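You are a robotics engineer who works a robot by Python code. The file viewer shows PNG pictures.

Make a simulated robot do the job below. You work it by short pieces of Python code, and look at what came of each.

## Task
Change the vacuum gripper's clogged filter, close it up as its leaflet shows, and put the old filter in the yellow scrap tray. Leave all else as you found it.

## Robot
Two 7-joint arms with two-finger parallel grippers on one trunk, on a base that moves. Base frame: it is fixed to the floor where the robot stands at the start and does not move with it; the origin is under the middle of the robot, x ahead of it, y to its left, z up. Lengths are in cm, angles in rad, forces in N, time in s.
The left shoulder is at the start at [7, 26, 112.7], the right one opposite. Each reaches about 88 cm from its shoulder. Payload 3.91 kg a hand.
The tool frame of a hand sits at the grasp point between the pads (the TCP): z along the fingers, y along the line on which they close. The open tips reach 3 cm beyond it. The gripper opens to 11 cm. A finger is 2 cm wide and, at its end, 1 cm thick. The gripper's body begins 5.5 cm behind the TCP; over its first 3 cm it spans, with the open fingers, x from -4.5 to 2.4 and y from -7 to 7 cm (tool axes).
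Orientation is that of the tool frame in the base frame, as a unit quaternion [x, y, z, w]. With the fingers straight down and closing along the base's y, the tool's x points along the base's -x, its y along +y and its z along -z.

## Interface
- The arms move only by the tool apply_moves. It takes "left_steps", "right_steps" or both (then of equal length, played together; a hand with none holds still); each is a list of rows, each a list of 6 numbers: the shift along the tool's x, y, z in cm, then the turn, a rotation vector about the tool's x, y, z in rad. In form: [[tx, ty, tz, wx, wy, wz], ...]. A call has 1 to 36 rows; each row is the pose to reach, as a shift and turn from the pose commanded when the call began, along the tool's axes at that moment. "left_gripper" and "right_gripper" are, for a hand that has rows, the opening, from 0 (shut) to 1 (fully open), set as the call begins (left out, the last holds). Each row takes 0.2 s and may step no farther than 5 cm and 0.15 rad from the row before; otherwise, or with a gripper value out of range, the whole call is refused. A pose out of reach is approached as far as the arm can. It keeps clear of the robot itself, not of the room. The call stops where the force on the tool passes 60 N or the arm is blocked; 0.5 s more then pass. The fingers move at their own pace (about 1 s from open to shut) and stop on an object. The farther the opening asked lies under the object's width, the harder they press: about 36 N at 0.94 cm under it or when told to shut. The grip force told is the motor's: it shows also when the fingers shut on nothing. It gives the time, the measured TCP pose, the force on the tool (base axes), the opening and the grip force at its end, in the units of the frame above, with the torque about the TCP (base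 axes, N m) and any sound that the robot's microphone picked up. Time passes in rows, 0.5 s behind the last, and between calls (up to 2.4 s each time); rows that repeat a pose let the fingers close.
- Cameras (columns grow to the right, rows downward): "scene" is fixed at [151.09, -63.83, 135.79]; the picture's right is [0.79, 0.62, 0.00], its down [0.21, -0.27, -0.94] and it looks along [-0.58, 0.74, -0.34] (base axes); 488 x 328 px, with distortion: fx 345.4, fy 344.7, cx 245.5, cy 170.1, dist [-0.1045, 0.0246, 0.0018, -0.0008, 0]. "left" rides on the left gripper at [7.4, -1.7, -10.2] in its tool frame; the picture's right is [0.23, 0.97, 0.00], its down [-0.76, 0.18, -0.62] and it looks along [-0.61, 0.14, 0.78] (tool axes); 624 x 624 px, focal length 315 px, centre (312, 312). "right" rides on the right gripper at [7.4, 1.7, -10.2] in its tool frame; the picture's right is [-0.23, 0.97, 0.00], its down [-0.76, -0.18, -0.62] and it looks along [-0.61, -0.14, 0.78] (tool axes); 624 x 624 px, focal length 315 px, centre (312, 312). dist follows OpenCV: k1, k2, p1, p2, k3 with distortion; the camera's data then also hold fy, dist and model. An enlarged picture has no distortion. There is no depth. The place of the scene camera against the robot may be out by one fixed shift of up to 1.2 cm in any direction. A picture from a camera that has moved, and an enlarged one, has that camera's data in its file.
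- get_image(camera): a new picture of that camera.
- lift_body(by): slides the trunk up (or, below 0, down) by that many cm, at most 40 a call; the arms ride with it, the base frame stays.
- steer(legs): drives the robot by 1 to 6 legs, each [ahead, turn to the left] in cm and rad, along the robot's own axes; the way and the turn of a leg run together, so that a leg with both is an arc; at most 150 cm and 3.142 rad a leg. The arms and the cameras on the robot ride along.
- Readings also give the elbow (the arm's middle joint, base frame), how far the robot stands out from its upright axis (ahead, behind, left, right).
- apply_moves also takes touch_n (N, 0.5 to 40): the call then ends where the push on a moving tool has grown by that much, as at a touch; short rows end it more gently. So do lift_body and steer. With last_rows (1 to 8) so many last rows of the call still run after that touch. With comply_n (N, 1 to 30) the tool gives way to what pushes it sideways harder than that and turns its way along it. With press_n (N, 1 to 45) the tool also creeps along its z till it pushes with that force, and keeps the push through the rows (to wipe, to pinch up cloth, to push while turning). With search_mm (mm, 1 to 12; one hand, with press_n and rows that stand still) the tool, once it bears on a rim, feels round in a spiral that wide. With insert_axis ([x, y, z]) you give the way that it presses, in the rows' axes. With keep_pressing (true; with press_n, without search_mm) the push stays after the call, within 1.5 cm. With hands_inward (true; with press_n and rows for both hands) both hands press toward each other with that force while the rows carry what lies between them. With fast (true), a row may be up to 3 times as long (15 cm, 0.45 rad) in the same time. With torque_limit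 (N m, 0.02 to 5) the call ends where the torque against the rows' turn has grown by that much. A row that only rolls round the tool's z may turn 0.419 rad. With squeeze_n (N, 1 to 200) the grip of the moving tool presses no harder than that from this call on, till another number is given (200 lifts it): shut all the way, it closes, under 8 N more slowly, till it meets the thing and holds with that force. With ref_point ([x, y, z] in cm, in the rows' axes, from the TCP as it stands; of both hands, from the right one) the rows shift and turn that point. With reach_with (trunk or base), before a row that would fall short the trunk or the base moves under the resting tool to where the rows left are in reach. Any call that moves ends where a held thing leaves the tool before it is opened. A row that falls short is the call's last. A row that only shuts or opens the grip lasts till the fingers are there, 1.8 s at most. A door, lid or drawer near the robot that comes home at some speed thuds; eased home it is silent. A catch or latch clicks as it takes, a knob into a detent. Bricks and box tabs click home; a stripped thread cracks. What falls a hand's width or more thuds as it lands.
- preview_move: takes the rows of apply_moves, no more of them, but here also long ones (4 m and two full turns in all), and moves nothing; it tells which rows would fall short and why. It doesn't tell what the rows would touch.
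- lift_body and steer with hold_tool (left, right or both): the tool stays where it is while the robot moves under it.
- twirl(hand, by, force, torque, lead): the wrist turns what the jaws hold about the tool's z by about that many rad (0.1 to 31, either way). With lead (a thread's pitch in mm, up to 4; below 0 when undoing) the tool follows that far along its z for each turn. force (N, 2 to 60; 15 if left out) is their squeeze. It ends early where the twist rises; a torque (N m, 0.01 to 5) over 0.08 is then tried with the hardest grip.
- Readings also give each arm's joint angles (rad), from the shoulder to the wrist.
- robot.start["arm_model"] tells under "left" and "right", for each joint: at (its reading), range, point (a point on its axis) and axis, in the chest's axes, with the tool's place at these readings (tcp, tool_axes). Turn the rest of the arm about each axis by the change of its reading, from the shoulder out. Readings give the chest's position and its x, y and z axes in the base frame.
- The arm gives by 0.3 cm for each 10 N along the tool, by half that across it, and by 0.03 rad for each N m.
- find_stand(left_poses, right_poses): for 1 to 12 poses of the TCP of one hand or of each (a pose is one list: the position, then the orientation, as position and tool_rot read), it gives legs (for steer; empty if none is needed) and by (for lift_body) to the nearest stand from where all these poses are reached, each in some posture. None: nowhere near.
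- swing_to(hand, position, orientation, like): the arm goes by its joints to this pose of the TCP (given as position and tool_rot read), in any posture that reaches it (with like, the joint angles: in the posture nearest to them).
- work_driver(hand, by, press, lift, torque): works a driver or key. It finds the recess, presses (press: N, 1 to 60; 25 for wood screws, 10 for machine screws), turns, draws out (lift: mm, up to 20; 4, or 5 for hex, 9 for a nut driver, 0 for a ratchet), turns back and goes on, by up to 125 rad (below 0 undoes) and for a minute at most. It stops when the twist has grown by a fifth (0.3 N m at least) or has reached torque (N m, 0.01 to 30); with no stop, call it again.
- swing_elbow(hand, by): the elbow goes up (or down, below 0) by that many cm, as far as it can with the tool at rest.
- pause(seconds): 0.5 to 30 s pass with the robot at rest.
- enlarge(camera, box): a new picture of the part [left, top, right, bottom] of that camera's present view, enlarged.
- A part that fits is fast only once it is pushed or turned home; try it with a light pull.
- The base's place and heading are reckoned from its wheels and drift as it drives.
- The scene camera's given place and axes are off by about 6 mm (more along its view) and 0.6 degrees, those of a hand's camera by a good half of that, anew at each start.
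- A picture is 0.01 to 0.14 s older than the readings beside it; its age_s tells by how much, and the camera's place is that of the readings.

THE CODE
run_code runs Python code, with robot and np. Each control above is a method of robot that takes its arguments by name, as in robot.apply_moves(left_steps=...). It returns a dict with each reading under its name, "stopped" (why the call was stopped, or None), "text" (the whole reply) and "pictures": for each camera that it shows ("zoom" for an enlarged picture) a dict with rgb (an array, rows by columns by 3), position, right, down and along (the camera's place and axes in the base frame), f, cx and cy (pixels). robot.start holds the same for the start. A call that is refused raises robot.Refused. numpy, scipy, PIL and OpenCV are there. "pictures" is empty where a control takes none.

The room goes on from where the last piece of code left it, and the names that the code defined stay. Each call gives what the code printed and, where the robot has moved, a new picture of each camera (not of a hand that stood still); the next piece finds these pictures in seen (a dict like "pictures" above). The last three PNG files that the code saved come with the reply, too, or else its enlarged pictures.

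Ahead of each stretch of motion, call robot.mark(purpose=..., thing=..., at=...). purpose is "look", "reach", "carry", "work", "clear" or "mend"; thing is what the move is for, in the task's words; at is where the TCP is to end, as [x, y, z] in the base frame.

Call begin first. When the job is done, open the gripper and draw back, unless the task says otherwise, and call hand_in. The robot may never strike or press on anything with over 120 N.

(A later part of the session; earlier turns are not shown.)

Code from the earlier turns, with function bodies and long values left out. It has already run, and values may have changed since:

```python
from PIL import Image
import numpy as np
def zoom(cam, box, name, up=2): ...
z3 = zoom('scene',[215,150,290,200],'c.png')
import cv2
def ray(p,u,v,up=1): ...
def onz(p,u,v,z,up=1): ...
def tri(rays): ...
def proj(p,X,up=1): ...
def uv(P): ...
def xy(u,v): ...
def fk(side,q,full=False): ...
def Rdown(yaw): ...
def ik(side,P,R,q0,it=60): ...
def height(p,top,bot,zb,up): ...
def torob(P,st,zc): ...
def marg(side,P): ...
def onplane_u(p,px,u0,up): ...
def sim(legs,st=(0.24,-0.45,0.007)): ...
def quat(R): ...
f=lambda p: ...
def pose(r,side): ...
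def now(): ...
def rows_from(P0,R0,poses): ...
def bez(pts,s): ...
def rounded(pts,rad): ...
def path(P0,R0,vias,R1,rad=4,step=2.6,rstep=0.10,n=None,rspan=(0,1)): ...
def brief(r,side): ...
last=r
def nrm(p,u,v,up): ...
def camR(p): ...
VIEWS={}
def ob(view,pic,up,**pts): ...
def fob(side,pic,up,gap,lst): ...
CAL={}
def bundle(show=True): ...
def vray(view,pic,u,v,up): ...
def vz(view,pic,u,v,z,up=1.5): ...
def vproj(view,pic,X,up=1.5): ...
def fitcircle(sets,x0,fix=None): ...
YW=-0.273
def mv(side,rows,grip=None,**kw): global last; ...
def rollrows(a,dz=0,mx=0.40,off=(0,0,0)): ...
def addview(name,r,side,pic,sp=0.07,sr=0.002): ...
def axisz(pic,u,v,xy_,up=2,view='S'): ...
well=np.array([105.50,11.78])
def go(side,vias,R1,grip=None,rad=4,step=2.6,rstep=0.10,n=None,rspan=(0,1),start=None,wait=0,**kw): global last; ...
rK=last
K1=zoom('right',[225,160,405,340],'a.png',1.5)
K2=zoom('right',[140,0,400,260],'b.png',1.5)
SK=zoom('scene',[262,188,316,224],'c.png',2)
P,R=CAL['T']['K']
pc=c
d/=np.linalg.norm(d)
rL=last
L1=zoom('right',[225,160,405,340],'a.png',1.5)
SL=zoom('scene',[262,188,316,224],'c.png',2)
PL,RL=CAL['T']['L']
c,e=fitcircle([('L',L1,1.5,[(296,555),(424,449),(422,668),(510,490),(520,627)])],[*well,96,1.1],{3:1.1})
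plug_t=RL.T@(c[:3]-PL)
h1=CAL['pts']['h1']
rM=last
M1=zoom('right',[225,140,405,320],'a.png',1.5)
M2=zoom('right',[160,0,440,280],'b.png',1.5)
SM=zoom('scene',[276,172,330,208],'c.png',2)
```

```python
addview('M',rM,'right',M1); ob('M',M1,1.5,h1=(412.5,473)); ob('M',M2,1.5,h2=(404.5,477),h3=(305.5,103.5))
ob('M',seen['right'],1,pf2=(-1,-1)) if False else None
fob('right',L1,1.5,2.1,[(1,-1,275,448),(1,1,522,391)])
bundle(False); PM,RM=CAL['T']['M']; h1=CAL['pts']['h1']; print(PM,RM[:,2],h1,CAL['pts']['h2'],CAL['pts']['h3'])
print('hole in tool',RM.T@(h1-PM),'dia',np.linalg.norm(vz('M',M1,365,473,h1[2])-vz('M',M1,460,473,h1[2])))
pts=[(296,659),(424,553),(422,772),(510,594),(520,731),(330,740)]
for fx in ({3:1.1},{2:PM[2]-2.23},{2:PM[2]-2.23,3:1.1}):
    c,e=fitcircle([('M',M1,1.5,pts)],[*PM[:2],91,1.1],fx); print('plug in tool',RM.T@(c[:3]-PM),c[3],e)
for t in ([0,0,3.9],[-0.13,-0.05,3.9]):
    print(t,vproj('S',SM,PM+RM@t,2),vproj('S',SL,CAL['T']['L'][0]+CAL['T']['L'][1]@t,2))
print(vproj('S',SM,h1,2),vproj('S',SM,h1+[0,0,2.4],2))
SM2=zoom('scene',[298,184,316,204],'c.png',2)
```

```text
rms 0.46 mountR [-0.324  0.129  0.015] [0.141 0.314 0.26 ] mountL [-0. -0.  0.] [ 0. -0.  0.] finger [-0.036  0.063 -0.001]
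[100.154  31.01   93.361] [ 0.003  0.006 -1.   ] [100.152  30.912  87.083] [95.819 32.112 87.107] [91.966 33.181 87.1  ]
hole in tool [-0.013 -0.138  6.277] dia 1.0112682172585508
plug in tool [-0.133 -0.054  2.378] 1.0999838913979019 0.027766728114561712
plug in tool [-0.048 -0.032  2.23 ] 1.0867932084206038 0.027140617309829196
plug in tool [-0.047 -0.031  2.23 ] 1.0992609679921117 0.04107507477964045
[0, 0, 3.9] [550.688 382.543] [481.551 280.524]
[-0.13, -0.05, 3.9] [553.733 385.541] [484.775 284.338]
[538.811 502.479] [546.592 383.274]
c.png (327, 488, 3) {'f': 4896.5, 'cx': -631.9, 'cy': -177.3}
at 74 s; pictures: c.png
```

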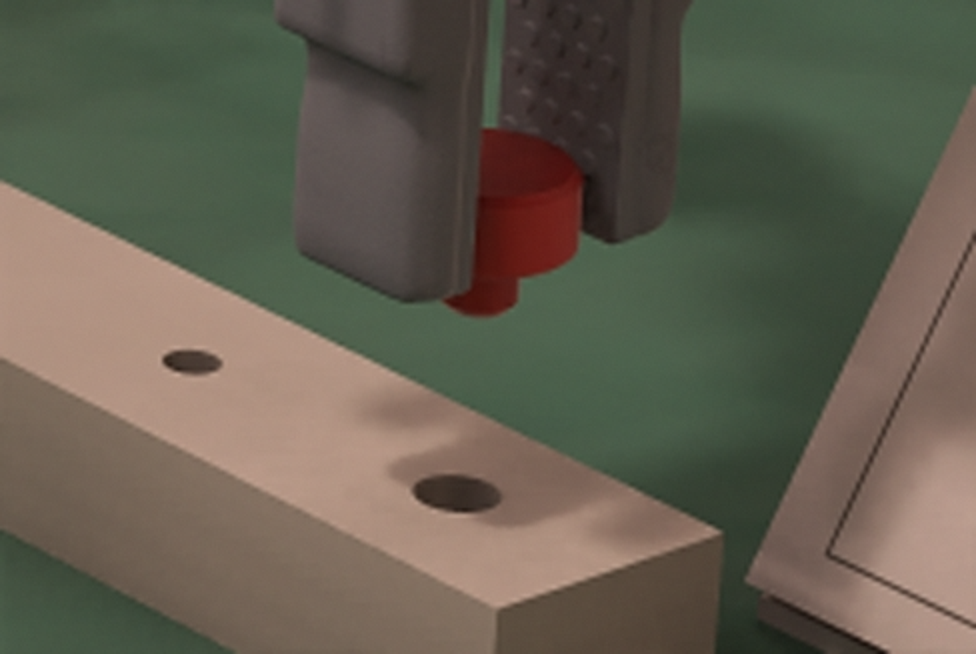

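```python
mv('right',[[0.05*min(1,d/0.9),-0.125*min(1,d/0.9),d,0,0,0] for d in (0.4,0.9,1.4,1.85,2.2,2.45,2.7,2.9,3.1,3.25,3.4)],touch_n=2.5)
rN=last
N1=zoom('right',[225,140,405,320],'a.png',1.5)
SN=zoom('scene',[276,172,330,208],'c.png',2)
```

```text
right t 75.8 P [100.13  30.85  90.9 ] yaw -0.271 z [ 0.005  0.005 -1.   ] F [0.7, 0.5, -0.8] T [-0.03, -0.01, 0.0] gap 2.1 grip 12.9 q [1.944, -0.208, -2.175, 1.196, -1.045, 0.574, -1.878] stopped stopped in row 8 (right hand): the force on the tool changed by as much as was asked; the commanded pose now lies on the row's line, as far along as the tool got
    ["right joints allow a turn about the tool's z of: [5.061, -1.396]", "stopped in row 8 (right hand): the force on the tool changed by as much as was asked; the commanded pose now lies on the row's line, as far along as the tool got"]
a.png (624, 624, 3) {'f': 1093.3, 'cx': 301.6, 'cy': 596.3}
c.png (327, 488, 3) {'f': 3085.7, 'cx': -272.8, 'cy': -15.6}
at 76 s; pictures: scene, right, a.png, c.png
```

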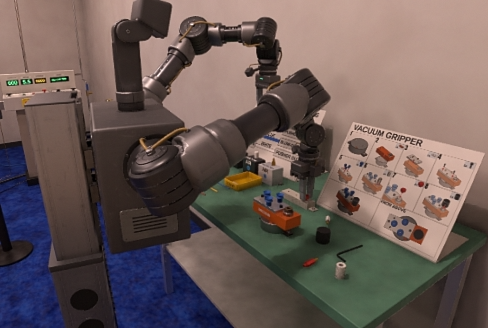

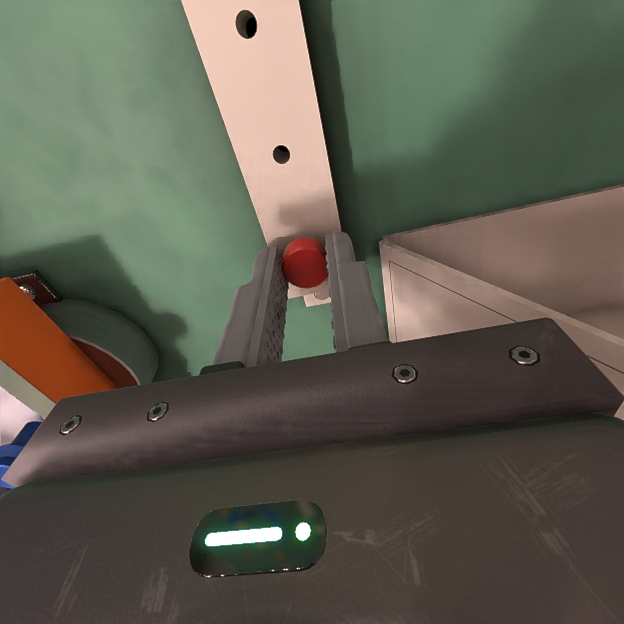

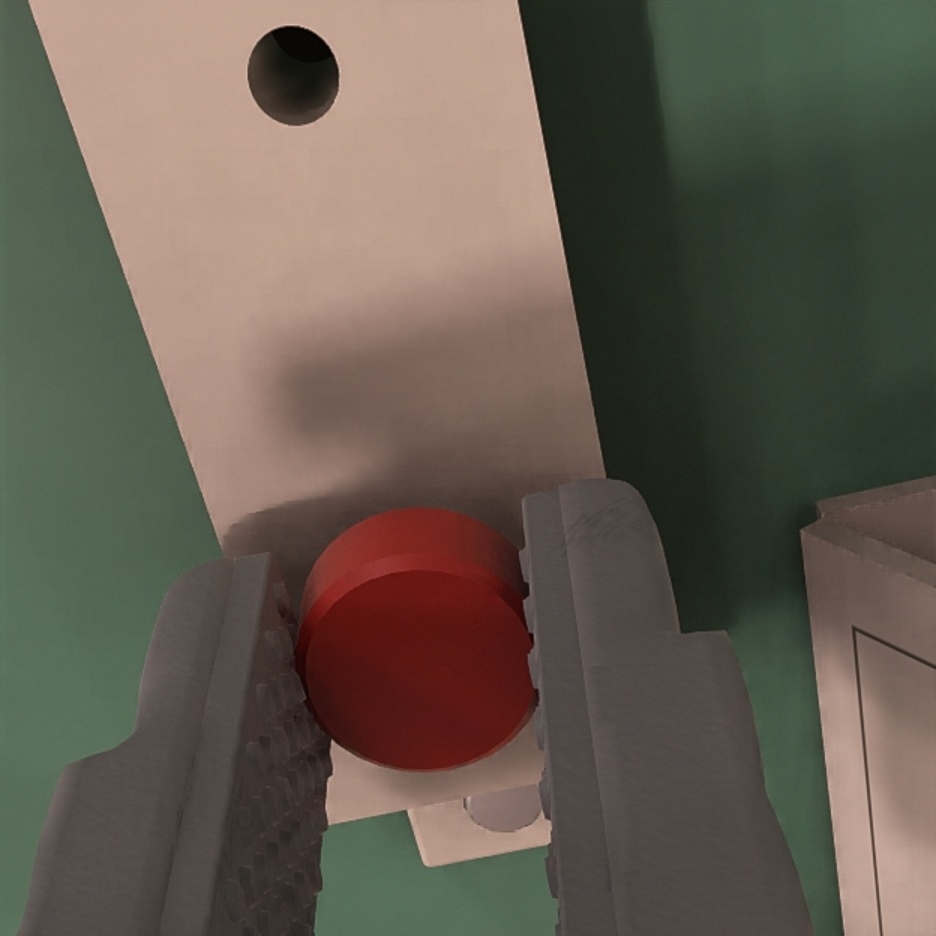

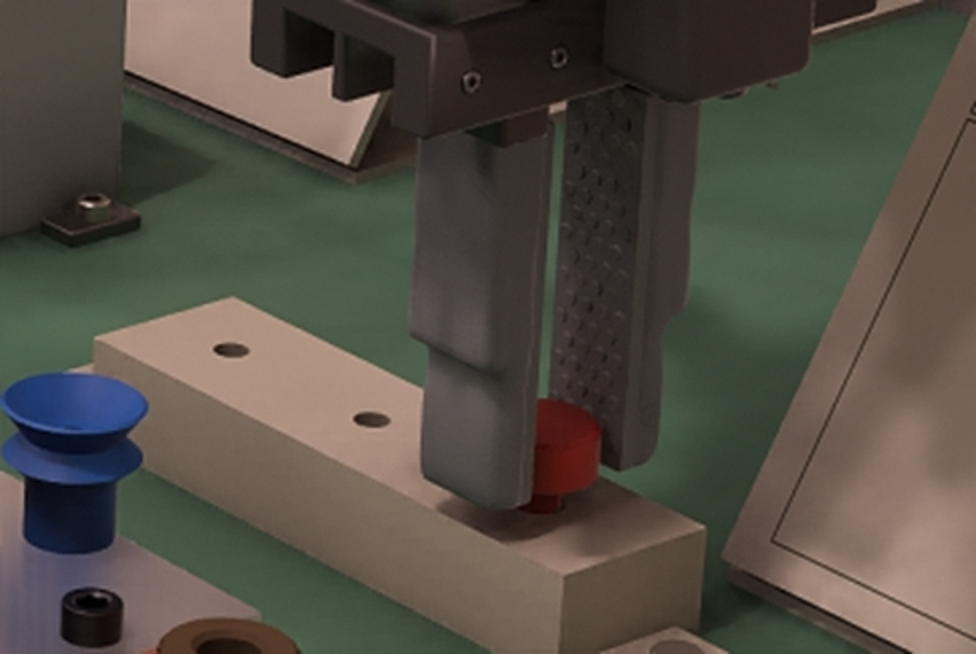

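```python
SN2=zoom('scene',[298,184,316,204],'c.png',2)
im_=Image.fromarray(SN2['rgb']).crop((170,190,290,280)).resize((960,720),Image.BICUBIC); 
im_=Image.fromarray(np.clip(np.array(im_)*1.8,0,255).astype('uint8')); im_.save('c.png')
N2=zoom('right',[160,0,440,280],'b.png',1.5)
def blob(pic,u,v,up,r,thr=0.6):
    g=pic['rgb'].astype(float).mean(2); u0=int(u/up); v0=int(v/up); r=int(r/up)
    x0=max(0,u0-r); y0=max(0,v0-r); s=g[y0:v0+r,x0:u0+r]
    bg=np.median(np.r_[s[0],s[-1],s[:,0],s[:,-1]]); m=(s<bg*thr).astype('uint8')
    cs,_=cv2.findContours(m,cv2.RETR_EXTERNAL,cv2.CHAIN_APPROX_NONE); c=max(cs,key=cv2.contourArea)
    (a,b),ax,_=cv2.fitEllipse(c); return ((a+x0+0.5)*up-0.5,(b+y0+0.5)*up-0.5),np.array(ax)*up
print(blob(N1,293,75,1.5,70),blob(N2,289,80,1.5,70),blob(M2,305,103,1.5,60),blob(M2,404,477,1.5,50))
addview('N',rN,'right',N1); VIEWS['N']['R']=CAL['T']['M'][1]; VIEWS['N']['sr']=0.0007
ob('N',N1,1.5,h2=blob(N1,293,75,1.5,70)[0],lf=(801,529)); ob('N',N2,1.5,h3=blob(N2,289,80,1.5,70)[0]); ob('M',M1,1.5,lf=(747,434))
ob('N',N1,1.5,lf2=(853.5,627)); ob('M',M1,1.5,lf2=(794,523))
bundle(False); PN,RN=CAL['T']['N']; h1=CAL['pts']['h1']; print(PN,RN[:,2],'hole in tool',RN.T@(h1-PN))
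```

```text
c.png (327, 488, 3) {'f': 4896.5, 'cx': -631.9, 'cy': -177.3}
b.png (624, 624, 3) {'f': 702.8, 'cx': 338.7, 'cy': 695.3}
((292.98670959472656, 75.05169105529785), array([89.241, 99.269])) ((288.38604164123535, 81.04331398010254), array([70.646, 97.469])) ((305.27496910095215, 103.08041191101074), array([58.905, 80.756])) ((404.0268039703369, 476.5846347808838), array([48.876, 55.735]))
rms 0.45 mountR [-0.324  0.128  0.014] [0.14  0.316 0.264] mountL [-0.  0. -0.] [-0.  0. -0.] finger [-0.036  0.063 -0.001]
[100.091  30.872  90.876] [ 0.003  0.006 -1.   ] hole in tool [-0.036  0.049  3.808]
at 76 s; pictures: c.png, b.png
```

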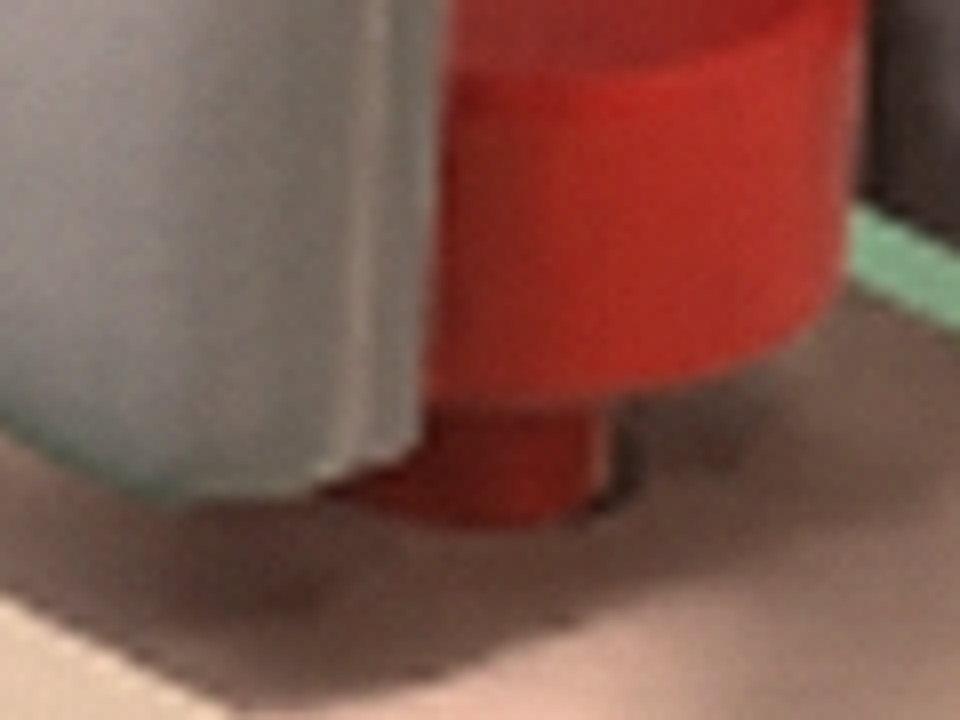

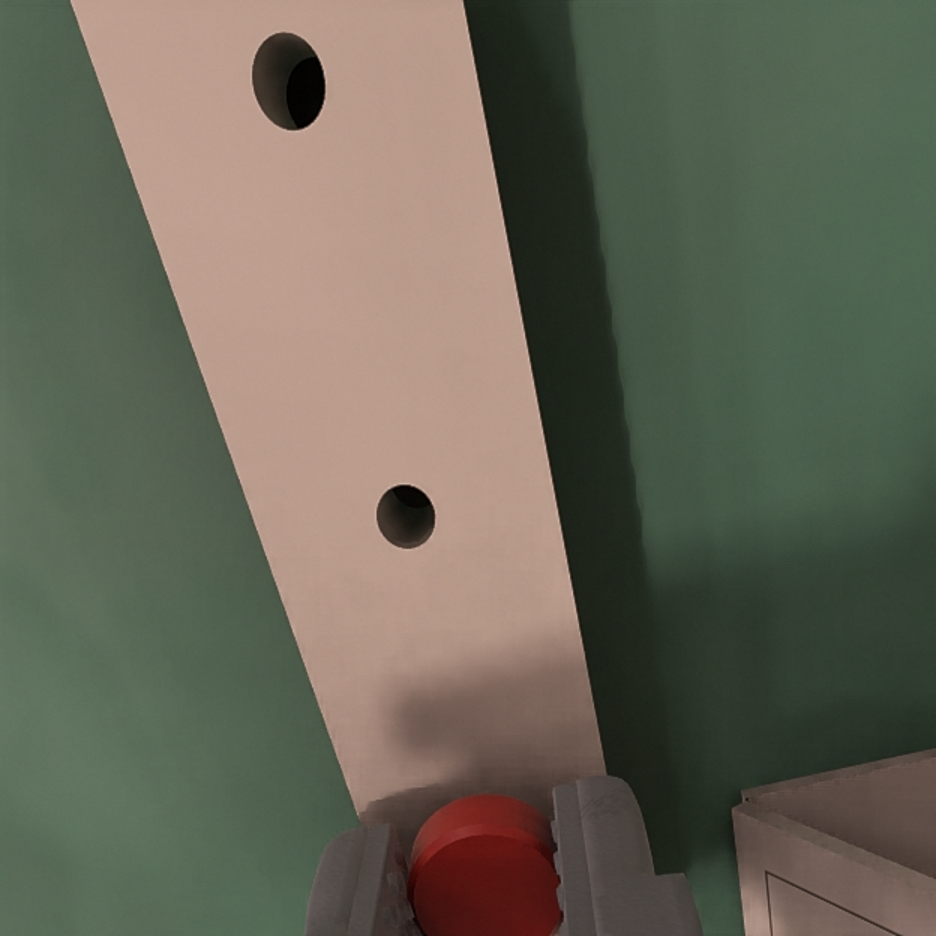

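```python
mv('right',[[0.01,0.07,d,0,0,0] for d in (0.0,0.12,0.3,0.5,0.68,0.85,1.0)],touch_n=3.5)
rO=last
O1=zoom('right',[225,140,405,320],'a.png',1.5)
O2=zoom('right',[160,0,440,280],'o2.png',1.5)
SO=zoom('scene',[276,172,330,208],'c.png',2)
```

```text
right t 77.8 P [100.29  30.84  90.16] yaw -0.271 z [ 0.003  0.004 -1.   ] F [0.6, -0.9, 0.2] T [-0.03, 0.03, 0.01] gap 2.1 grip 12.4 q [1.932, -0.209, -2.18, 1.19, -1.038, 0.567, -1.88] stopped stopped in row 7 (right hand): the force on the tool changed by as much as was asked; the commanded pose now lies on the row's line, as far along as the tool got
    ["right joints allow a turn about the tool's z of: [5.061, -1.396]", "stopped in row 7 (right hand): the force on the tool changed by as much as was asked; the commanded pose now lies on the row's line, as far along as the tool got"]
a.png (624, 624, 3) {'f': 1093.3, 'cx': 301.6, 'cy': 596.3}
o2.png (624, 624, 3) {'f': 702.8, 'cx': 338.7, 'cy': 695.3}
c.png (327, 488, 3) {'f': 3085.7, 'cx': -272.8, 'cy': -15.6}
at 78 s; pictures: scene, right, a.png, o2.png, c.png
```

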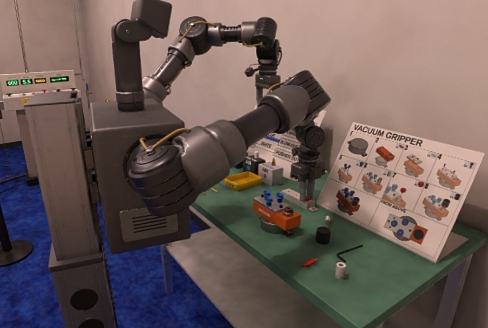

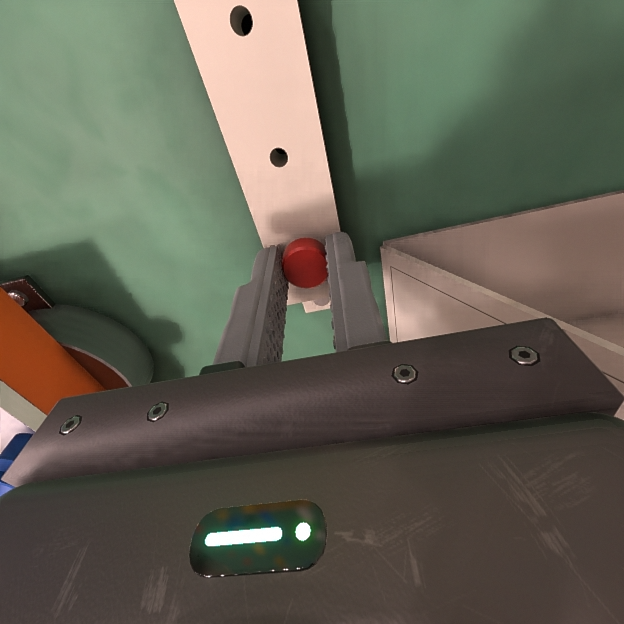

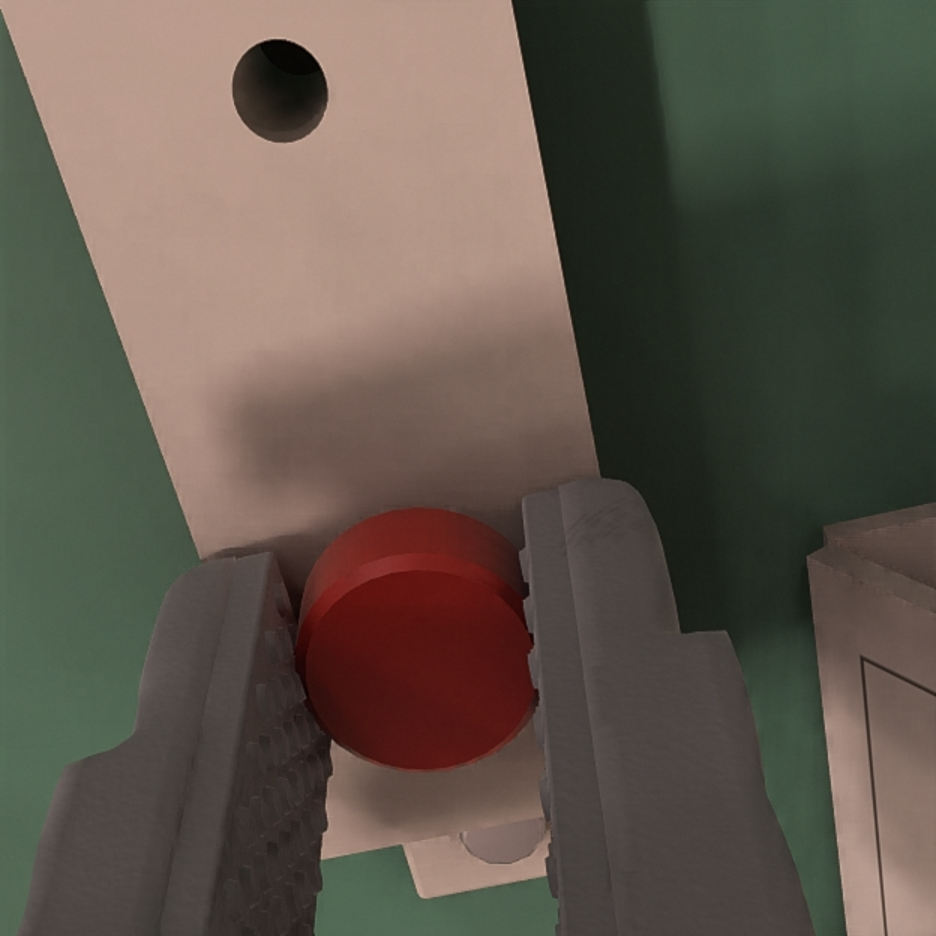

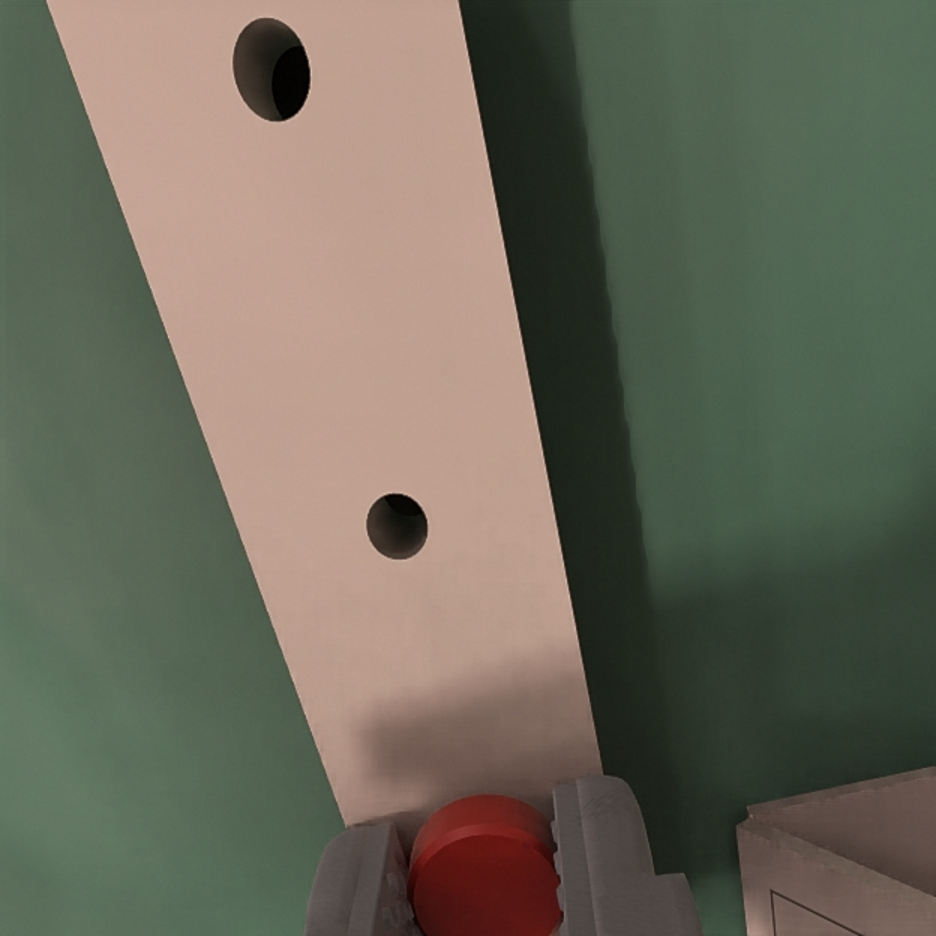

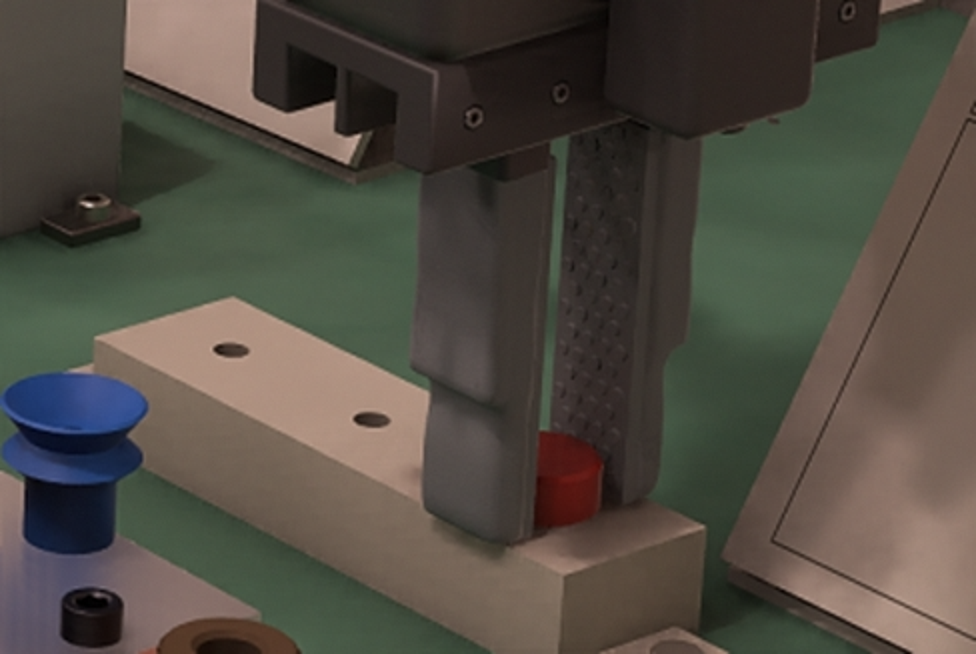

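```python
addview('O',rO,'right',O1); ob('O',O1,1.5,h2=blob(O1,280,91,1.5,70)[0],lf=(807,556),lf2=(861,656)); ob('O',O2,1.5,h3=blob(O2,272,70,1.5,68)[0])
bundle(False); PO,RO=CAL['T']['O']; print(PO,RO[:,2],RO.T@(CAL['pts']['h1']-PO))
LA=robot.get_image(camera='left')['pictures']['left']; rLA=last
LA1=zoom('left',[120,200,224,304],'a.png',1.5)
LA2=zoom('left',[380,255,484,359],'b.png',1.5)
LA3=zoom('left',[60,0,400,240],'c.png',1.5)
nf=CAL['pts']['newf']; print(nf)
Pl,Rl=pose(last,'left')
N=24
pr_=[(PO,RO)]*2+path(PO,RO,[[*PO[:2],98],[*nf[:2],98],[*nf[:2],90.7]],Rdown(YW),rad=[5.5,5],n=N-2)
pl_=[(Pl,Rl)]*4+path(Pl,Rl,[[*well,105],[*well,95.7]],Rdown(YW),rad=7,n=N-2,rspan=(0,0.92))
pr_+= [pr_[-1]]*2
rr_=rows_from(PO,RO,pr_); rl_=rows_from(Pl,Rl,pl_)
print(robot.preview_move(left_steps=rl_,right_steps=rr_)['text'])
print(min(np.linalg.norm(a[0][:2]-b[0][:2]) for a,b in zip(pr_,pl_)))
```

```text
rms 0.44 mountR [-0.323  0.136  0.015] [0.132 0.289 0.266] mountL [-0. -0.  0.] [-0. -0. -0.] finger [-0.035  0.063 -0.001]
[100.173  30.915  90.185] [ 0.002  0.004 -1.   ] [0.011 0.002 3.123]
a.png (624, 624, 3) {'f': 1892.2, 'cx': 1152.0, 'cy': 672.0}
b.png (624, 624, 3) {'f': 1892.2, 'cx': -408.0, 'cy': 342.0}
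c.png (624, 624, 3) {'f': 578.8, 'cx': 462.5, 'cy': 572.6}
[125.776   3.115  88.186]
every row is in reach
22.04947917736703
at 78 s; pictures: scene, a.png, b.png, c.png
```

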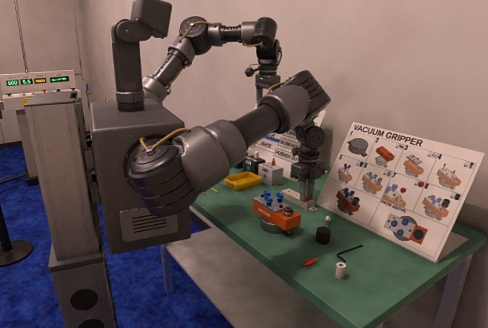

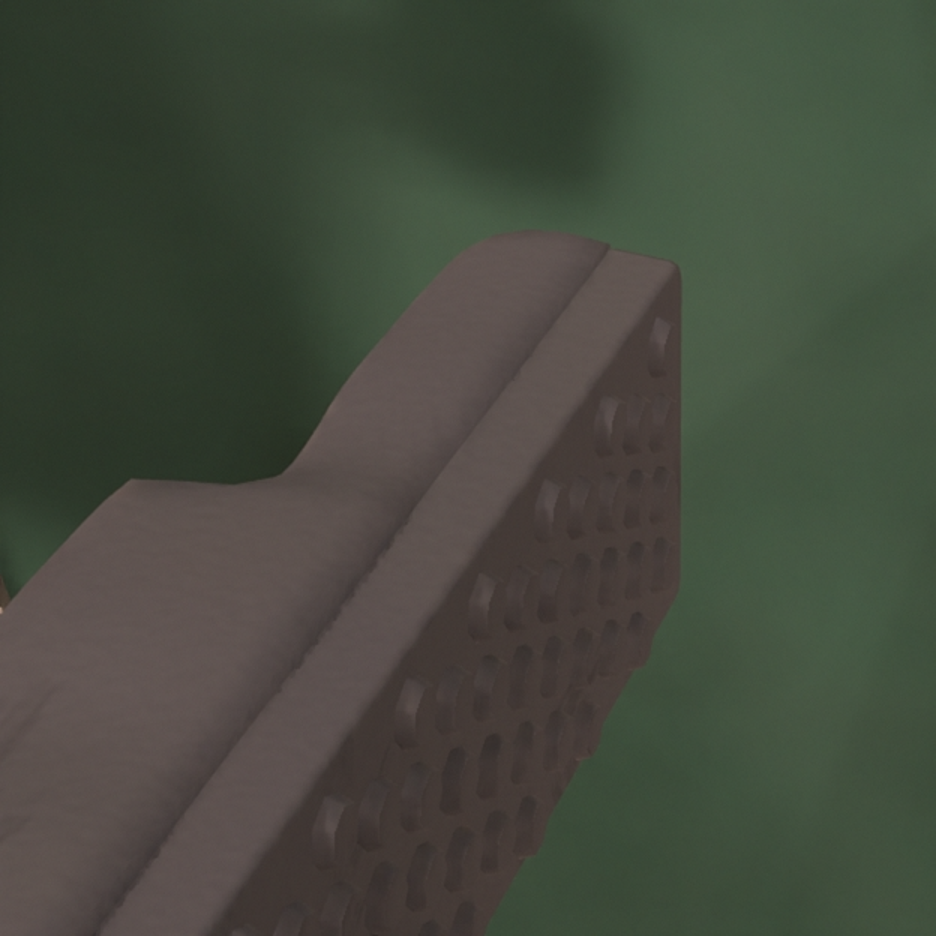

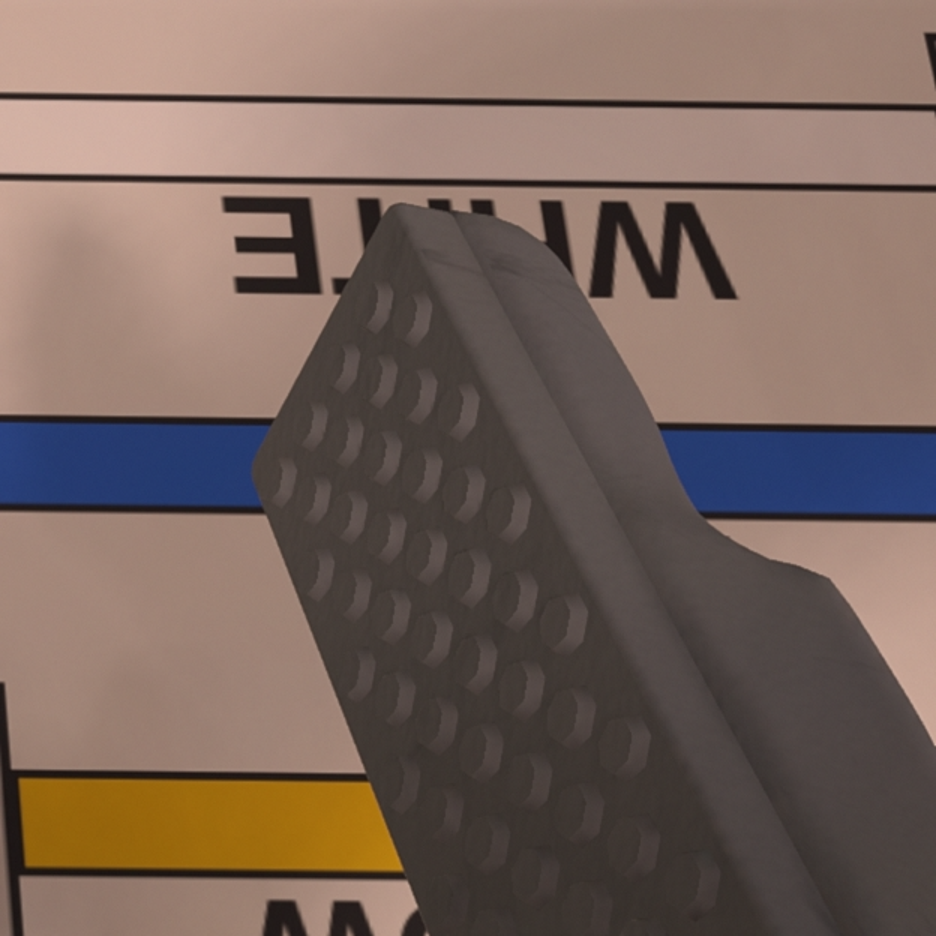

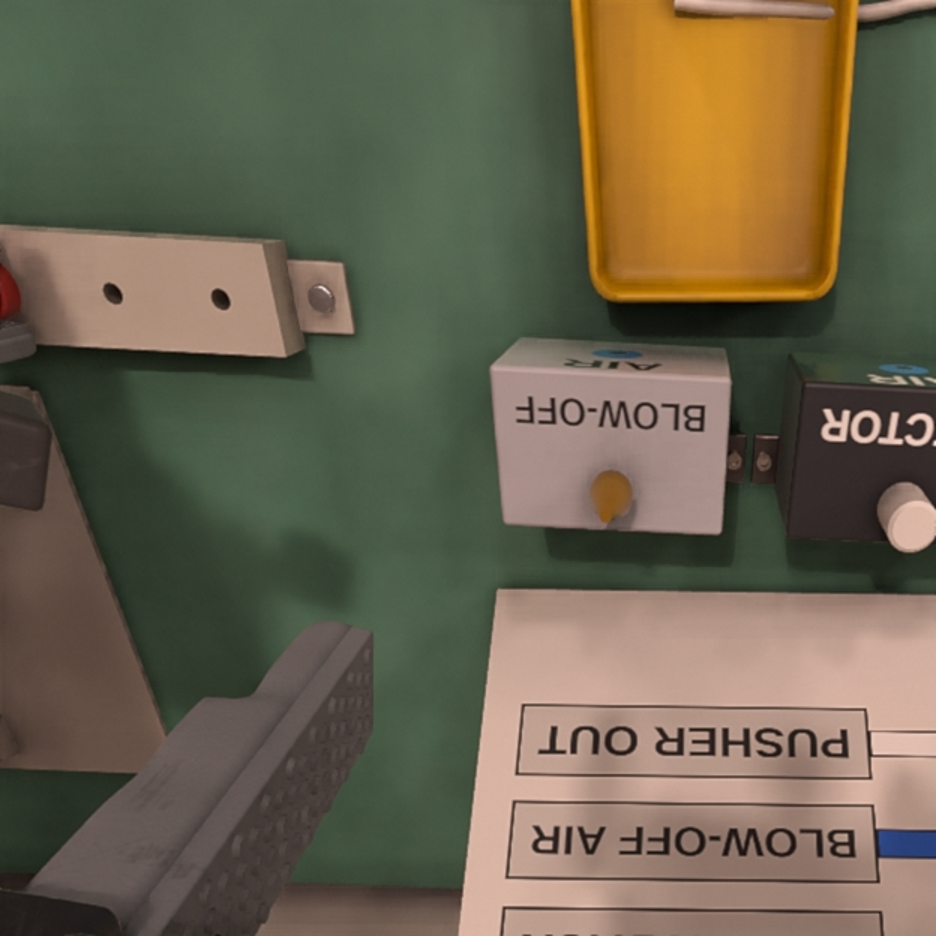

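```python
robot.mark(purpose='reach',thing="clogged filter (left hand) and new filter (right hand)",at=[105.5,11.78,95.3])
last=robot.apply_moves(left_steps=rl_,right_steps=rr_,left_gripper=0.36,right_gripper=0.36); brief(last,'left'); brief(last,'right')
rP=last
P1=zoom('right',[225,160,405,340],'a.png',1.5)
PL1=zoom('left',[220,160,400,340],'b.png',1.5)
SP=zoom('scene',[262,188,316,224],'c.png',2)
```

```text
left t 84.3 P [105.57  11.76  95.75] yaw -0.269 z [ 0.003  0.004 -1.   ] F [0.3, 0.0, 0.1] T [-0.02, 0.01, 0.01] gap 3.93 grip 0.0 q [2.173, -0.305, -1.997, 1.607, -0.925, 0.546, 2.154] stopped None
    ["left joints allow a turn about the tool's z of: [0.524, -1.047]", "right joints allow a turn about the tool's z of: [4.887, -0.873]"]
right t 84.3 P [125.72   3.05  90.8 ] yaw -0.279 z [-0.002  0.    -1.   ] F [0.0, 0.1, 0.1] T [-0.04, -0.01, 0.0] gap 4.01 grip 0.0 q [2.117, 0.801, -2.213, 2.18, -1.171, 0.176, -2.025] stopped None
    ["left joints allow a turn about the tool's z of: [0.524, -1.047]", "right joints allow a turn about the tool's z of: [4.887, -0.873]"]
a.png (624, 624, 3) {'f': 1093.3, 'cx': 301.6, 'cy': 526.9}
b.png (624, 624, 3) {'f': 1093.3, 'cx': 318.9, 'cy': 526.9}
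c.png (327, 488, 3) {'f': 3090.9, 'cx': -147.6, 'cy': -159.8}
at 84 s; pictures: scene, right, left, a.png, b.png, c.png
```

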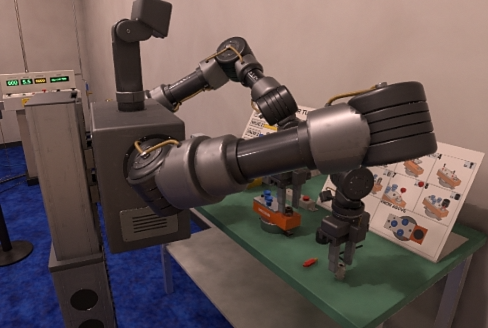

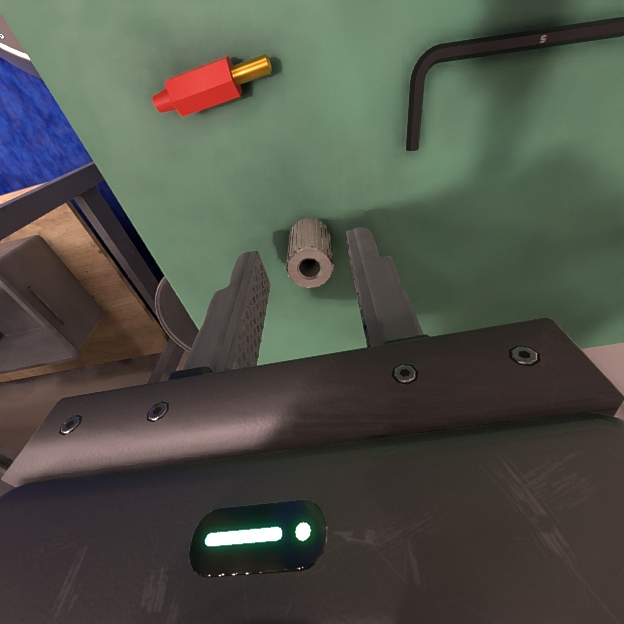

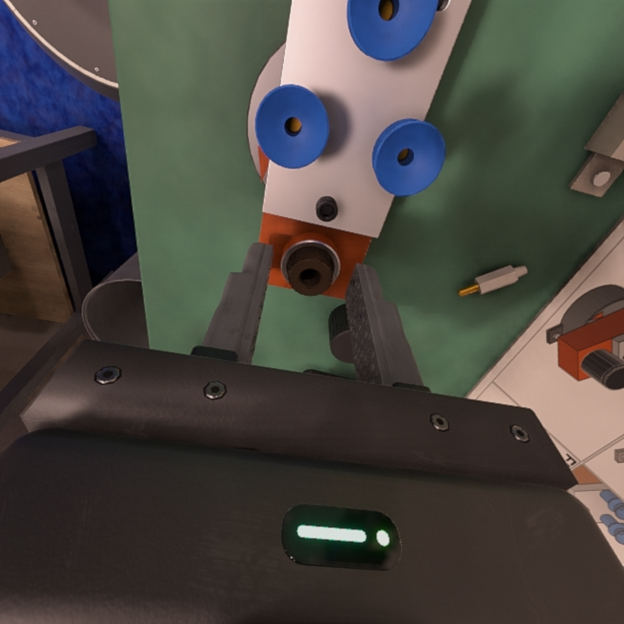

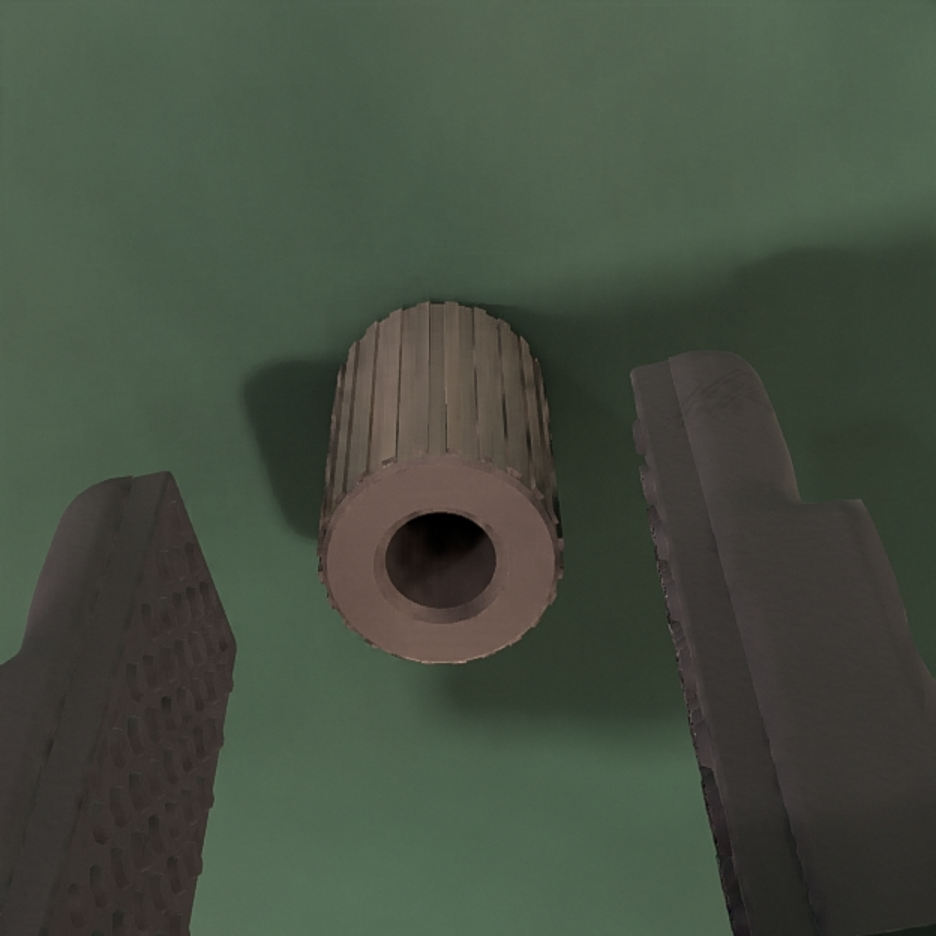

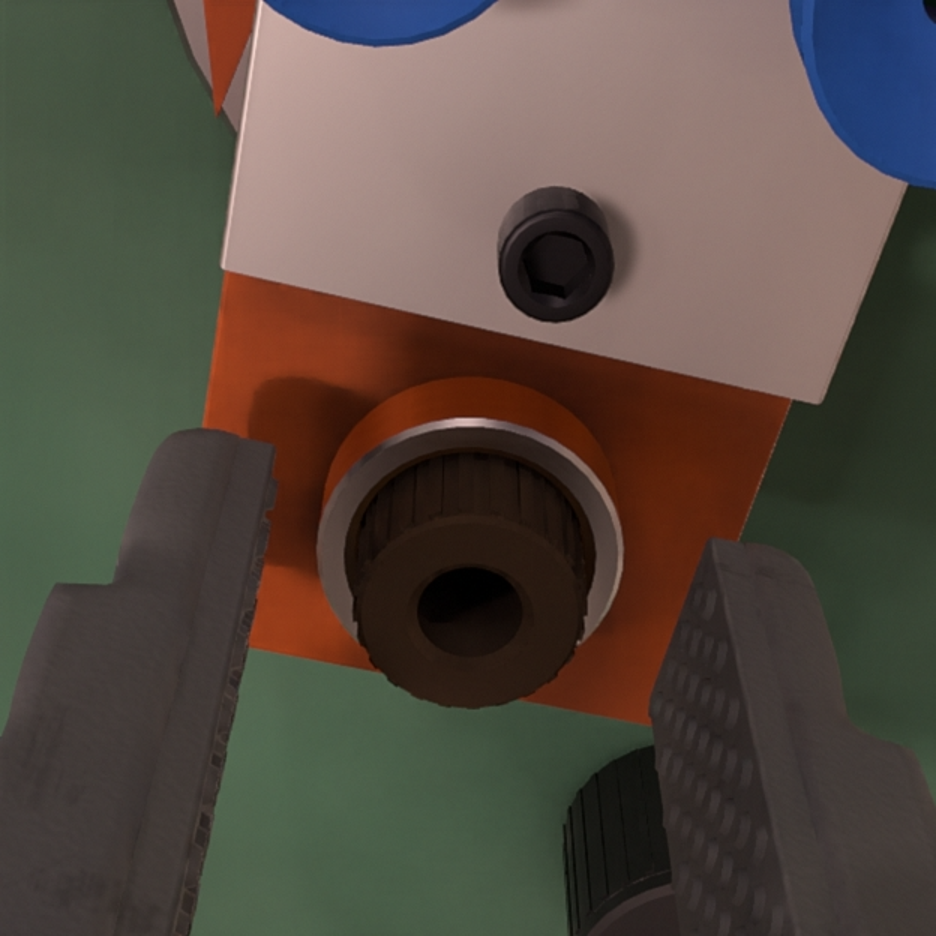

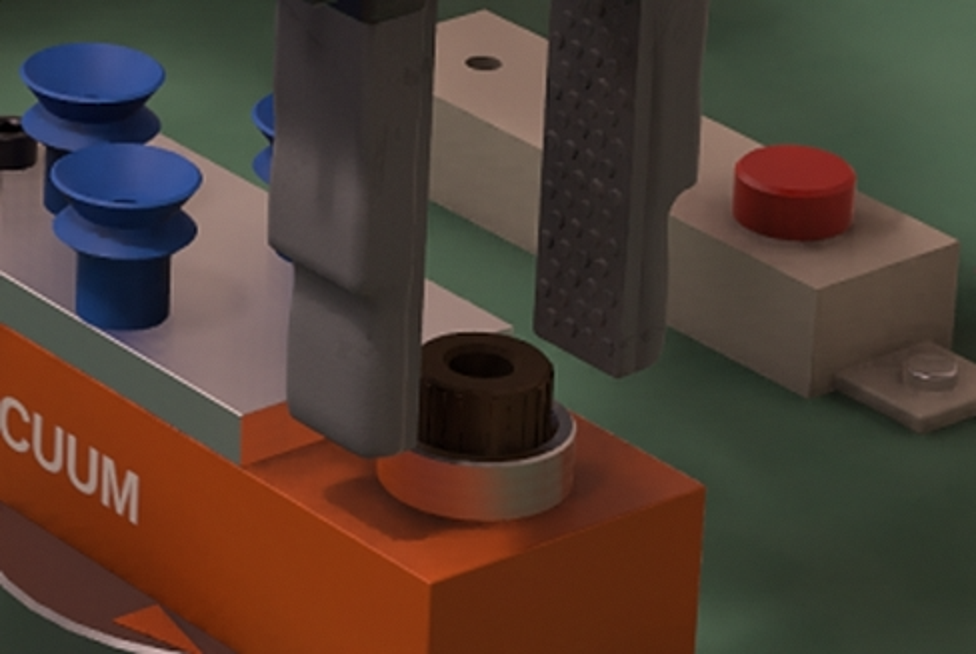

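```python
print(last['right_elbow'],last['left_elbow'])
addview('P',rP,'right',P1); addview('PL',rP,'left',PL1); addview('LA',rLA,'left',LA)
ob('P',P1,1.5,newf=(441,565)); ob('P',seen['right'],1,rtip=(272,64.5),keyend=(412.5,148))
ob('PL',PL1,1.5,pf=(222,268),pb=(821,404),screw=(556,265)); ob('PL',seen['left'],1,cupf=(293,125.5),cupb=(405.5,156.5),wtip=(459.5,293))
ob('LA',LA3,1.5,h2=(113,293),h3=(221,299),ltip=(607,521),lport=(616,354)); ob('S',z3,2,ltip=(763,102),lport=(649,340))
fob('left',LA1,1.5,11.02,[(1,-1,682,264),(-1,-1,681,588)]); fob('left',LA2,1.5,11.02,[(1,1,392,202),(-1,1,250,470)])
fob('left',PL1,1.5,3.93,[(1,-1,277,446),(1,1,709,538)]); fob('right',P1,1.5,4.01,[(1,-1,172,470),(-1,-1,237,647),(1,1,630,368)])
bundle(False)
PP,RP=CAL['T']['P']; PPl,RPl=CAL['T']['PL']; print(PP,RP[:,2],PPl,RPl[:,2])
nf=CAL['pts']['newf']; print('new filter',nf,RP.T@(nf-PP))
c,e=fitcircle([('P',P1,1.5,[(318,558),(565,560),(442,449),(440,665)])],[*nf,1.1],{3:1.1}); print(c,e,RP.T@(c[:3]-PP))
d=CAL['C']['P'][0][:2]-nf[:2]; d/=np.linalg.norm(d); print('foot z',axisz(P1,442,301,nf[:2]+d*1.1,1.5,'P'))
c,e=fitcircle([('PL',PL1,1.5,[(352,610),(589,612),(472,514),(472,709)])],[*well,93,1.1],{2:93.0}); print('old',c,e,RPl.T@(c[:3]-PPl))
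c,e=fitcircle([('PL',PL1,1.5,[(316,550),(624,555),(472,418)])],[*well,92,1.5],{3:1.5}); print('neck',c,e,RPl.T@(c[:3]-PPl))
```

```text
[137.63, -15.78, 125.57] [83.03, 16.68, 131.52]
rms 0.47 mountR [-0.317  0.135  0.019] [0.108 0.3   0.255] mountL [ 0.537 -0.105 -0.266] [ 0.196  0.008 -0.122] finger [-0.037  0.063  0.006]
[125.55    3.073  90.73 ] [-0.003 -0.    -1.   ] [105.454  11.831  95.585] [ 0.     0.003 -1.   ]
new filter [125.813   3.114  88.214] [-0.248  0.114  2.516]
[125.787   3.133  88.227   1.1  ] 0.0020153242013716266 [-0.218  0.125  2.503]
foot z [124.859   3.662  84.898]
old [105.582  11.809  93.      1.091] 0.018589367895731845 [-0.13   0.005  2.585]
neck [105.499  11.807  92.123   1.5  ] 6.983302824892235e-13 [-0.051 -0.022  3.462]
at 84 s; pictures: none, as the robot has not moved
```

```python
last=robot.apply_moves(left_steps=[[-0.1,0,0.32,0,0,0]]*3,right_steps=[[-0.23,0.12,0.25,0,0,0]]*3,left_gripper=0.0,right_gripper=0.0,squeeze_n=15); brief(last,'left'); brief(last,'right')
Q0=zoom('right',[225,160,405,340],'a.png',1.5)
QL0=zoom('left',[220,160,400,340],'b.png',1.5)
if 1.9<last['left_finger_gap']<2.3 and 1.9<last['right_finger_gap']<2.3:
    robot.mark(purpose='work',thing="clogged filter (drawn out of its well)",at=[105.5,11.8,98.5])
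    mv('left',[[0,0,-d,0,0,0] for d in (0.15,0.4,0.8,1.3,1.8,2.3,2.8,3.2)],touch_n=4)
SQ=zoom('scene',[262,188,316,224],'c.png',2)
```

```text
left t 85.3 P [105.62  11.65  95.25] yaw -0.269 z [ 0.     0.002 -1.   ] F [0.5, -0.2, 0.4] T [0.02, 0.01, 0.01] gap 2.28 grip 0.1 q [2.166, -0.311, -2.0, 1.602, -0.925, 0.543, 2.154] stopped None
    ["left joints allow a turn about the tool's z of: [0.349, -1.047]", "right joints allow a turn about the tool's z of: [5.061, -0.873]"]
right t 85.3 P [126.02   3.1   90.38] yaw -0.279 z [-0.004 -0.001 -1.   ] F [-0.5, -0.5, 0.0] T [0.02, 0.01, 0.01] gap 2.35 grip 0.6 q [2.108, 0.805, -2.217, 2.168, -1.171, 0.173, -2.039] stopped None
    ["left joints allow a turn about the tool's z of: [0.349, -1.047]", "right joints allow a turn about the tool's z of: [5.061, -0.873]"]
a.png (624, 624, 3) {'f': 1093.3, 'cx': 301.6, 'cy': 526.9}
b.png (624, 624, 3) {'f': 1093.3, 'cx': 318.9, 'cy': 526.9}
c.png (327, 488, 3) {'f': 3090.9, 'cx': -147.6, 'cy': -159.8}
at 85 s; pictures: scene, right, left, a.png, b.png, c.png
```

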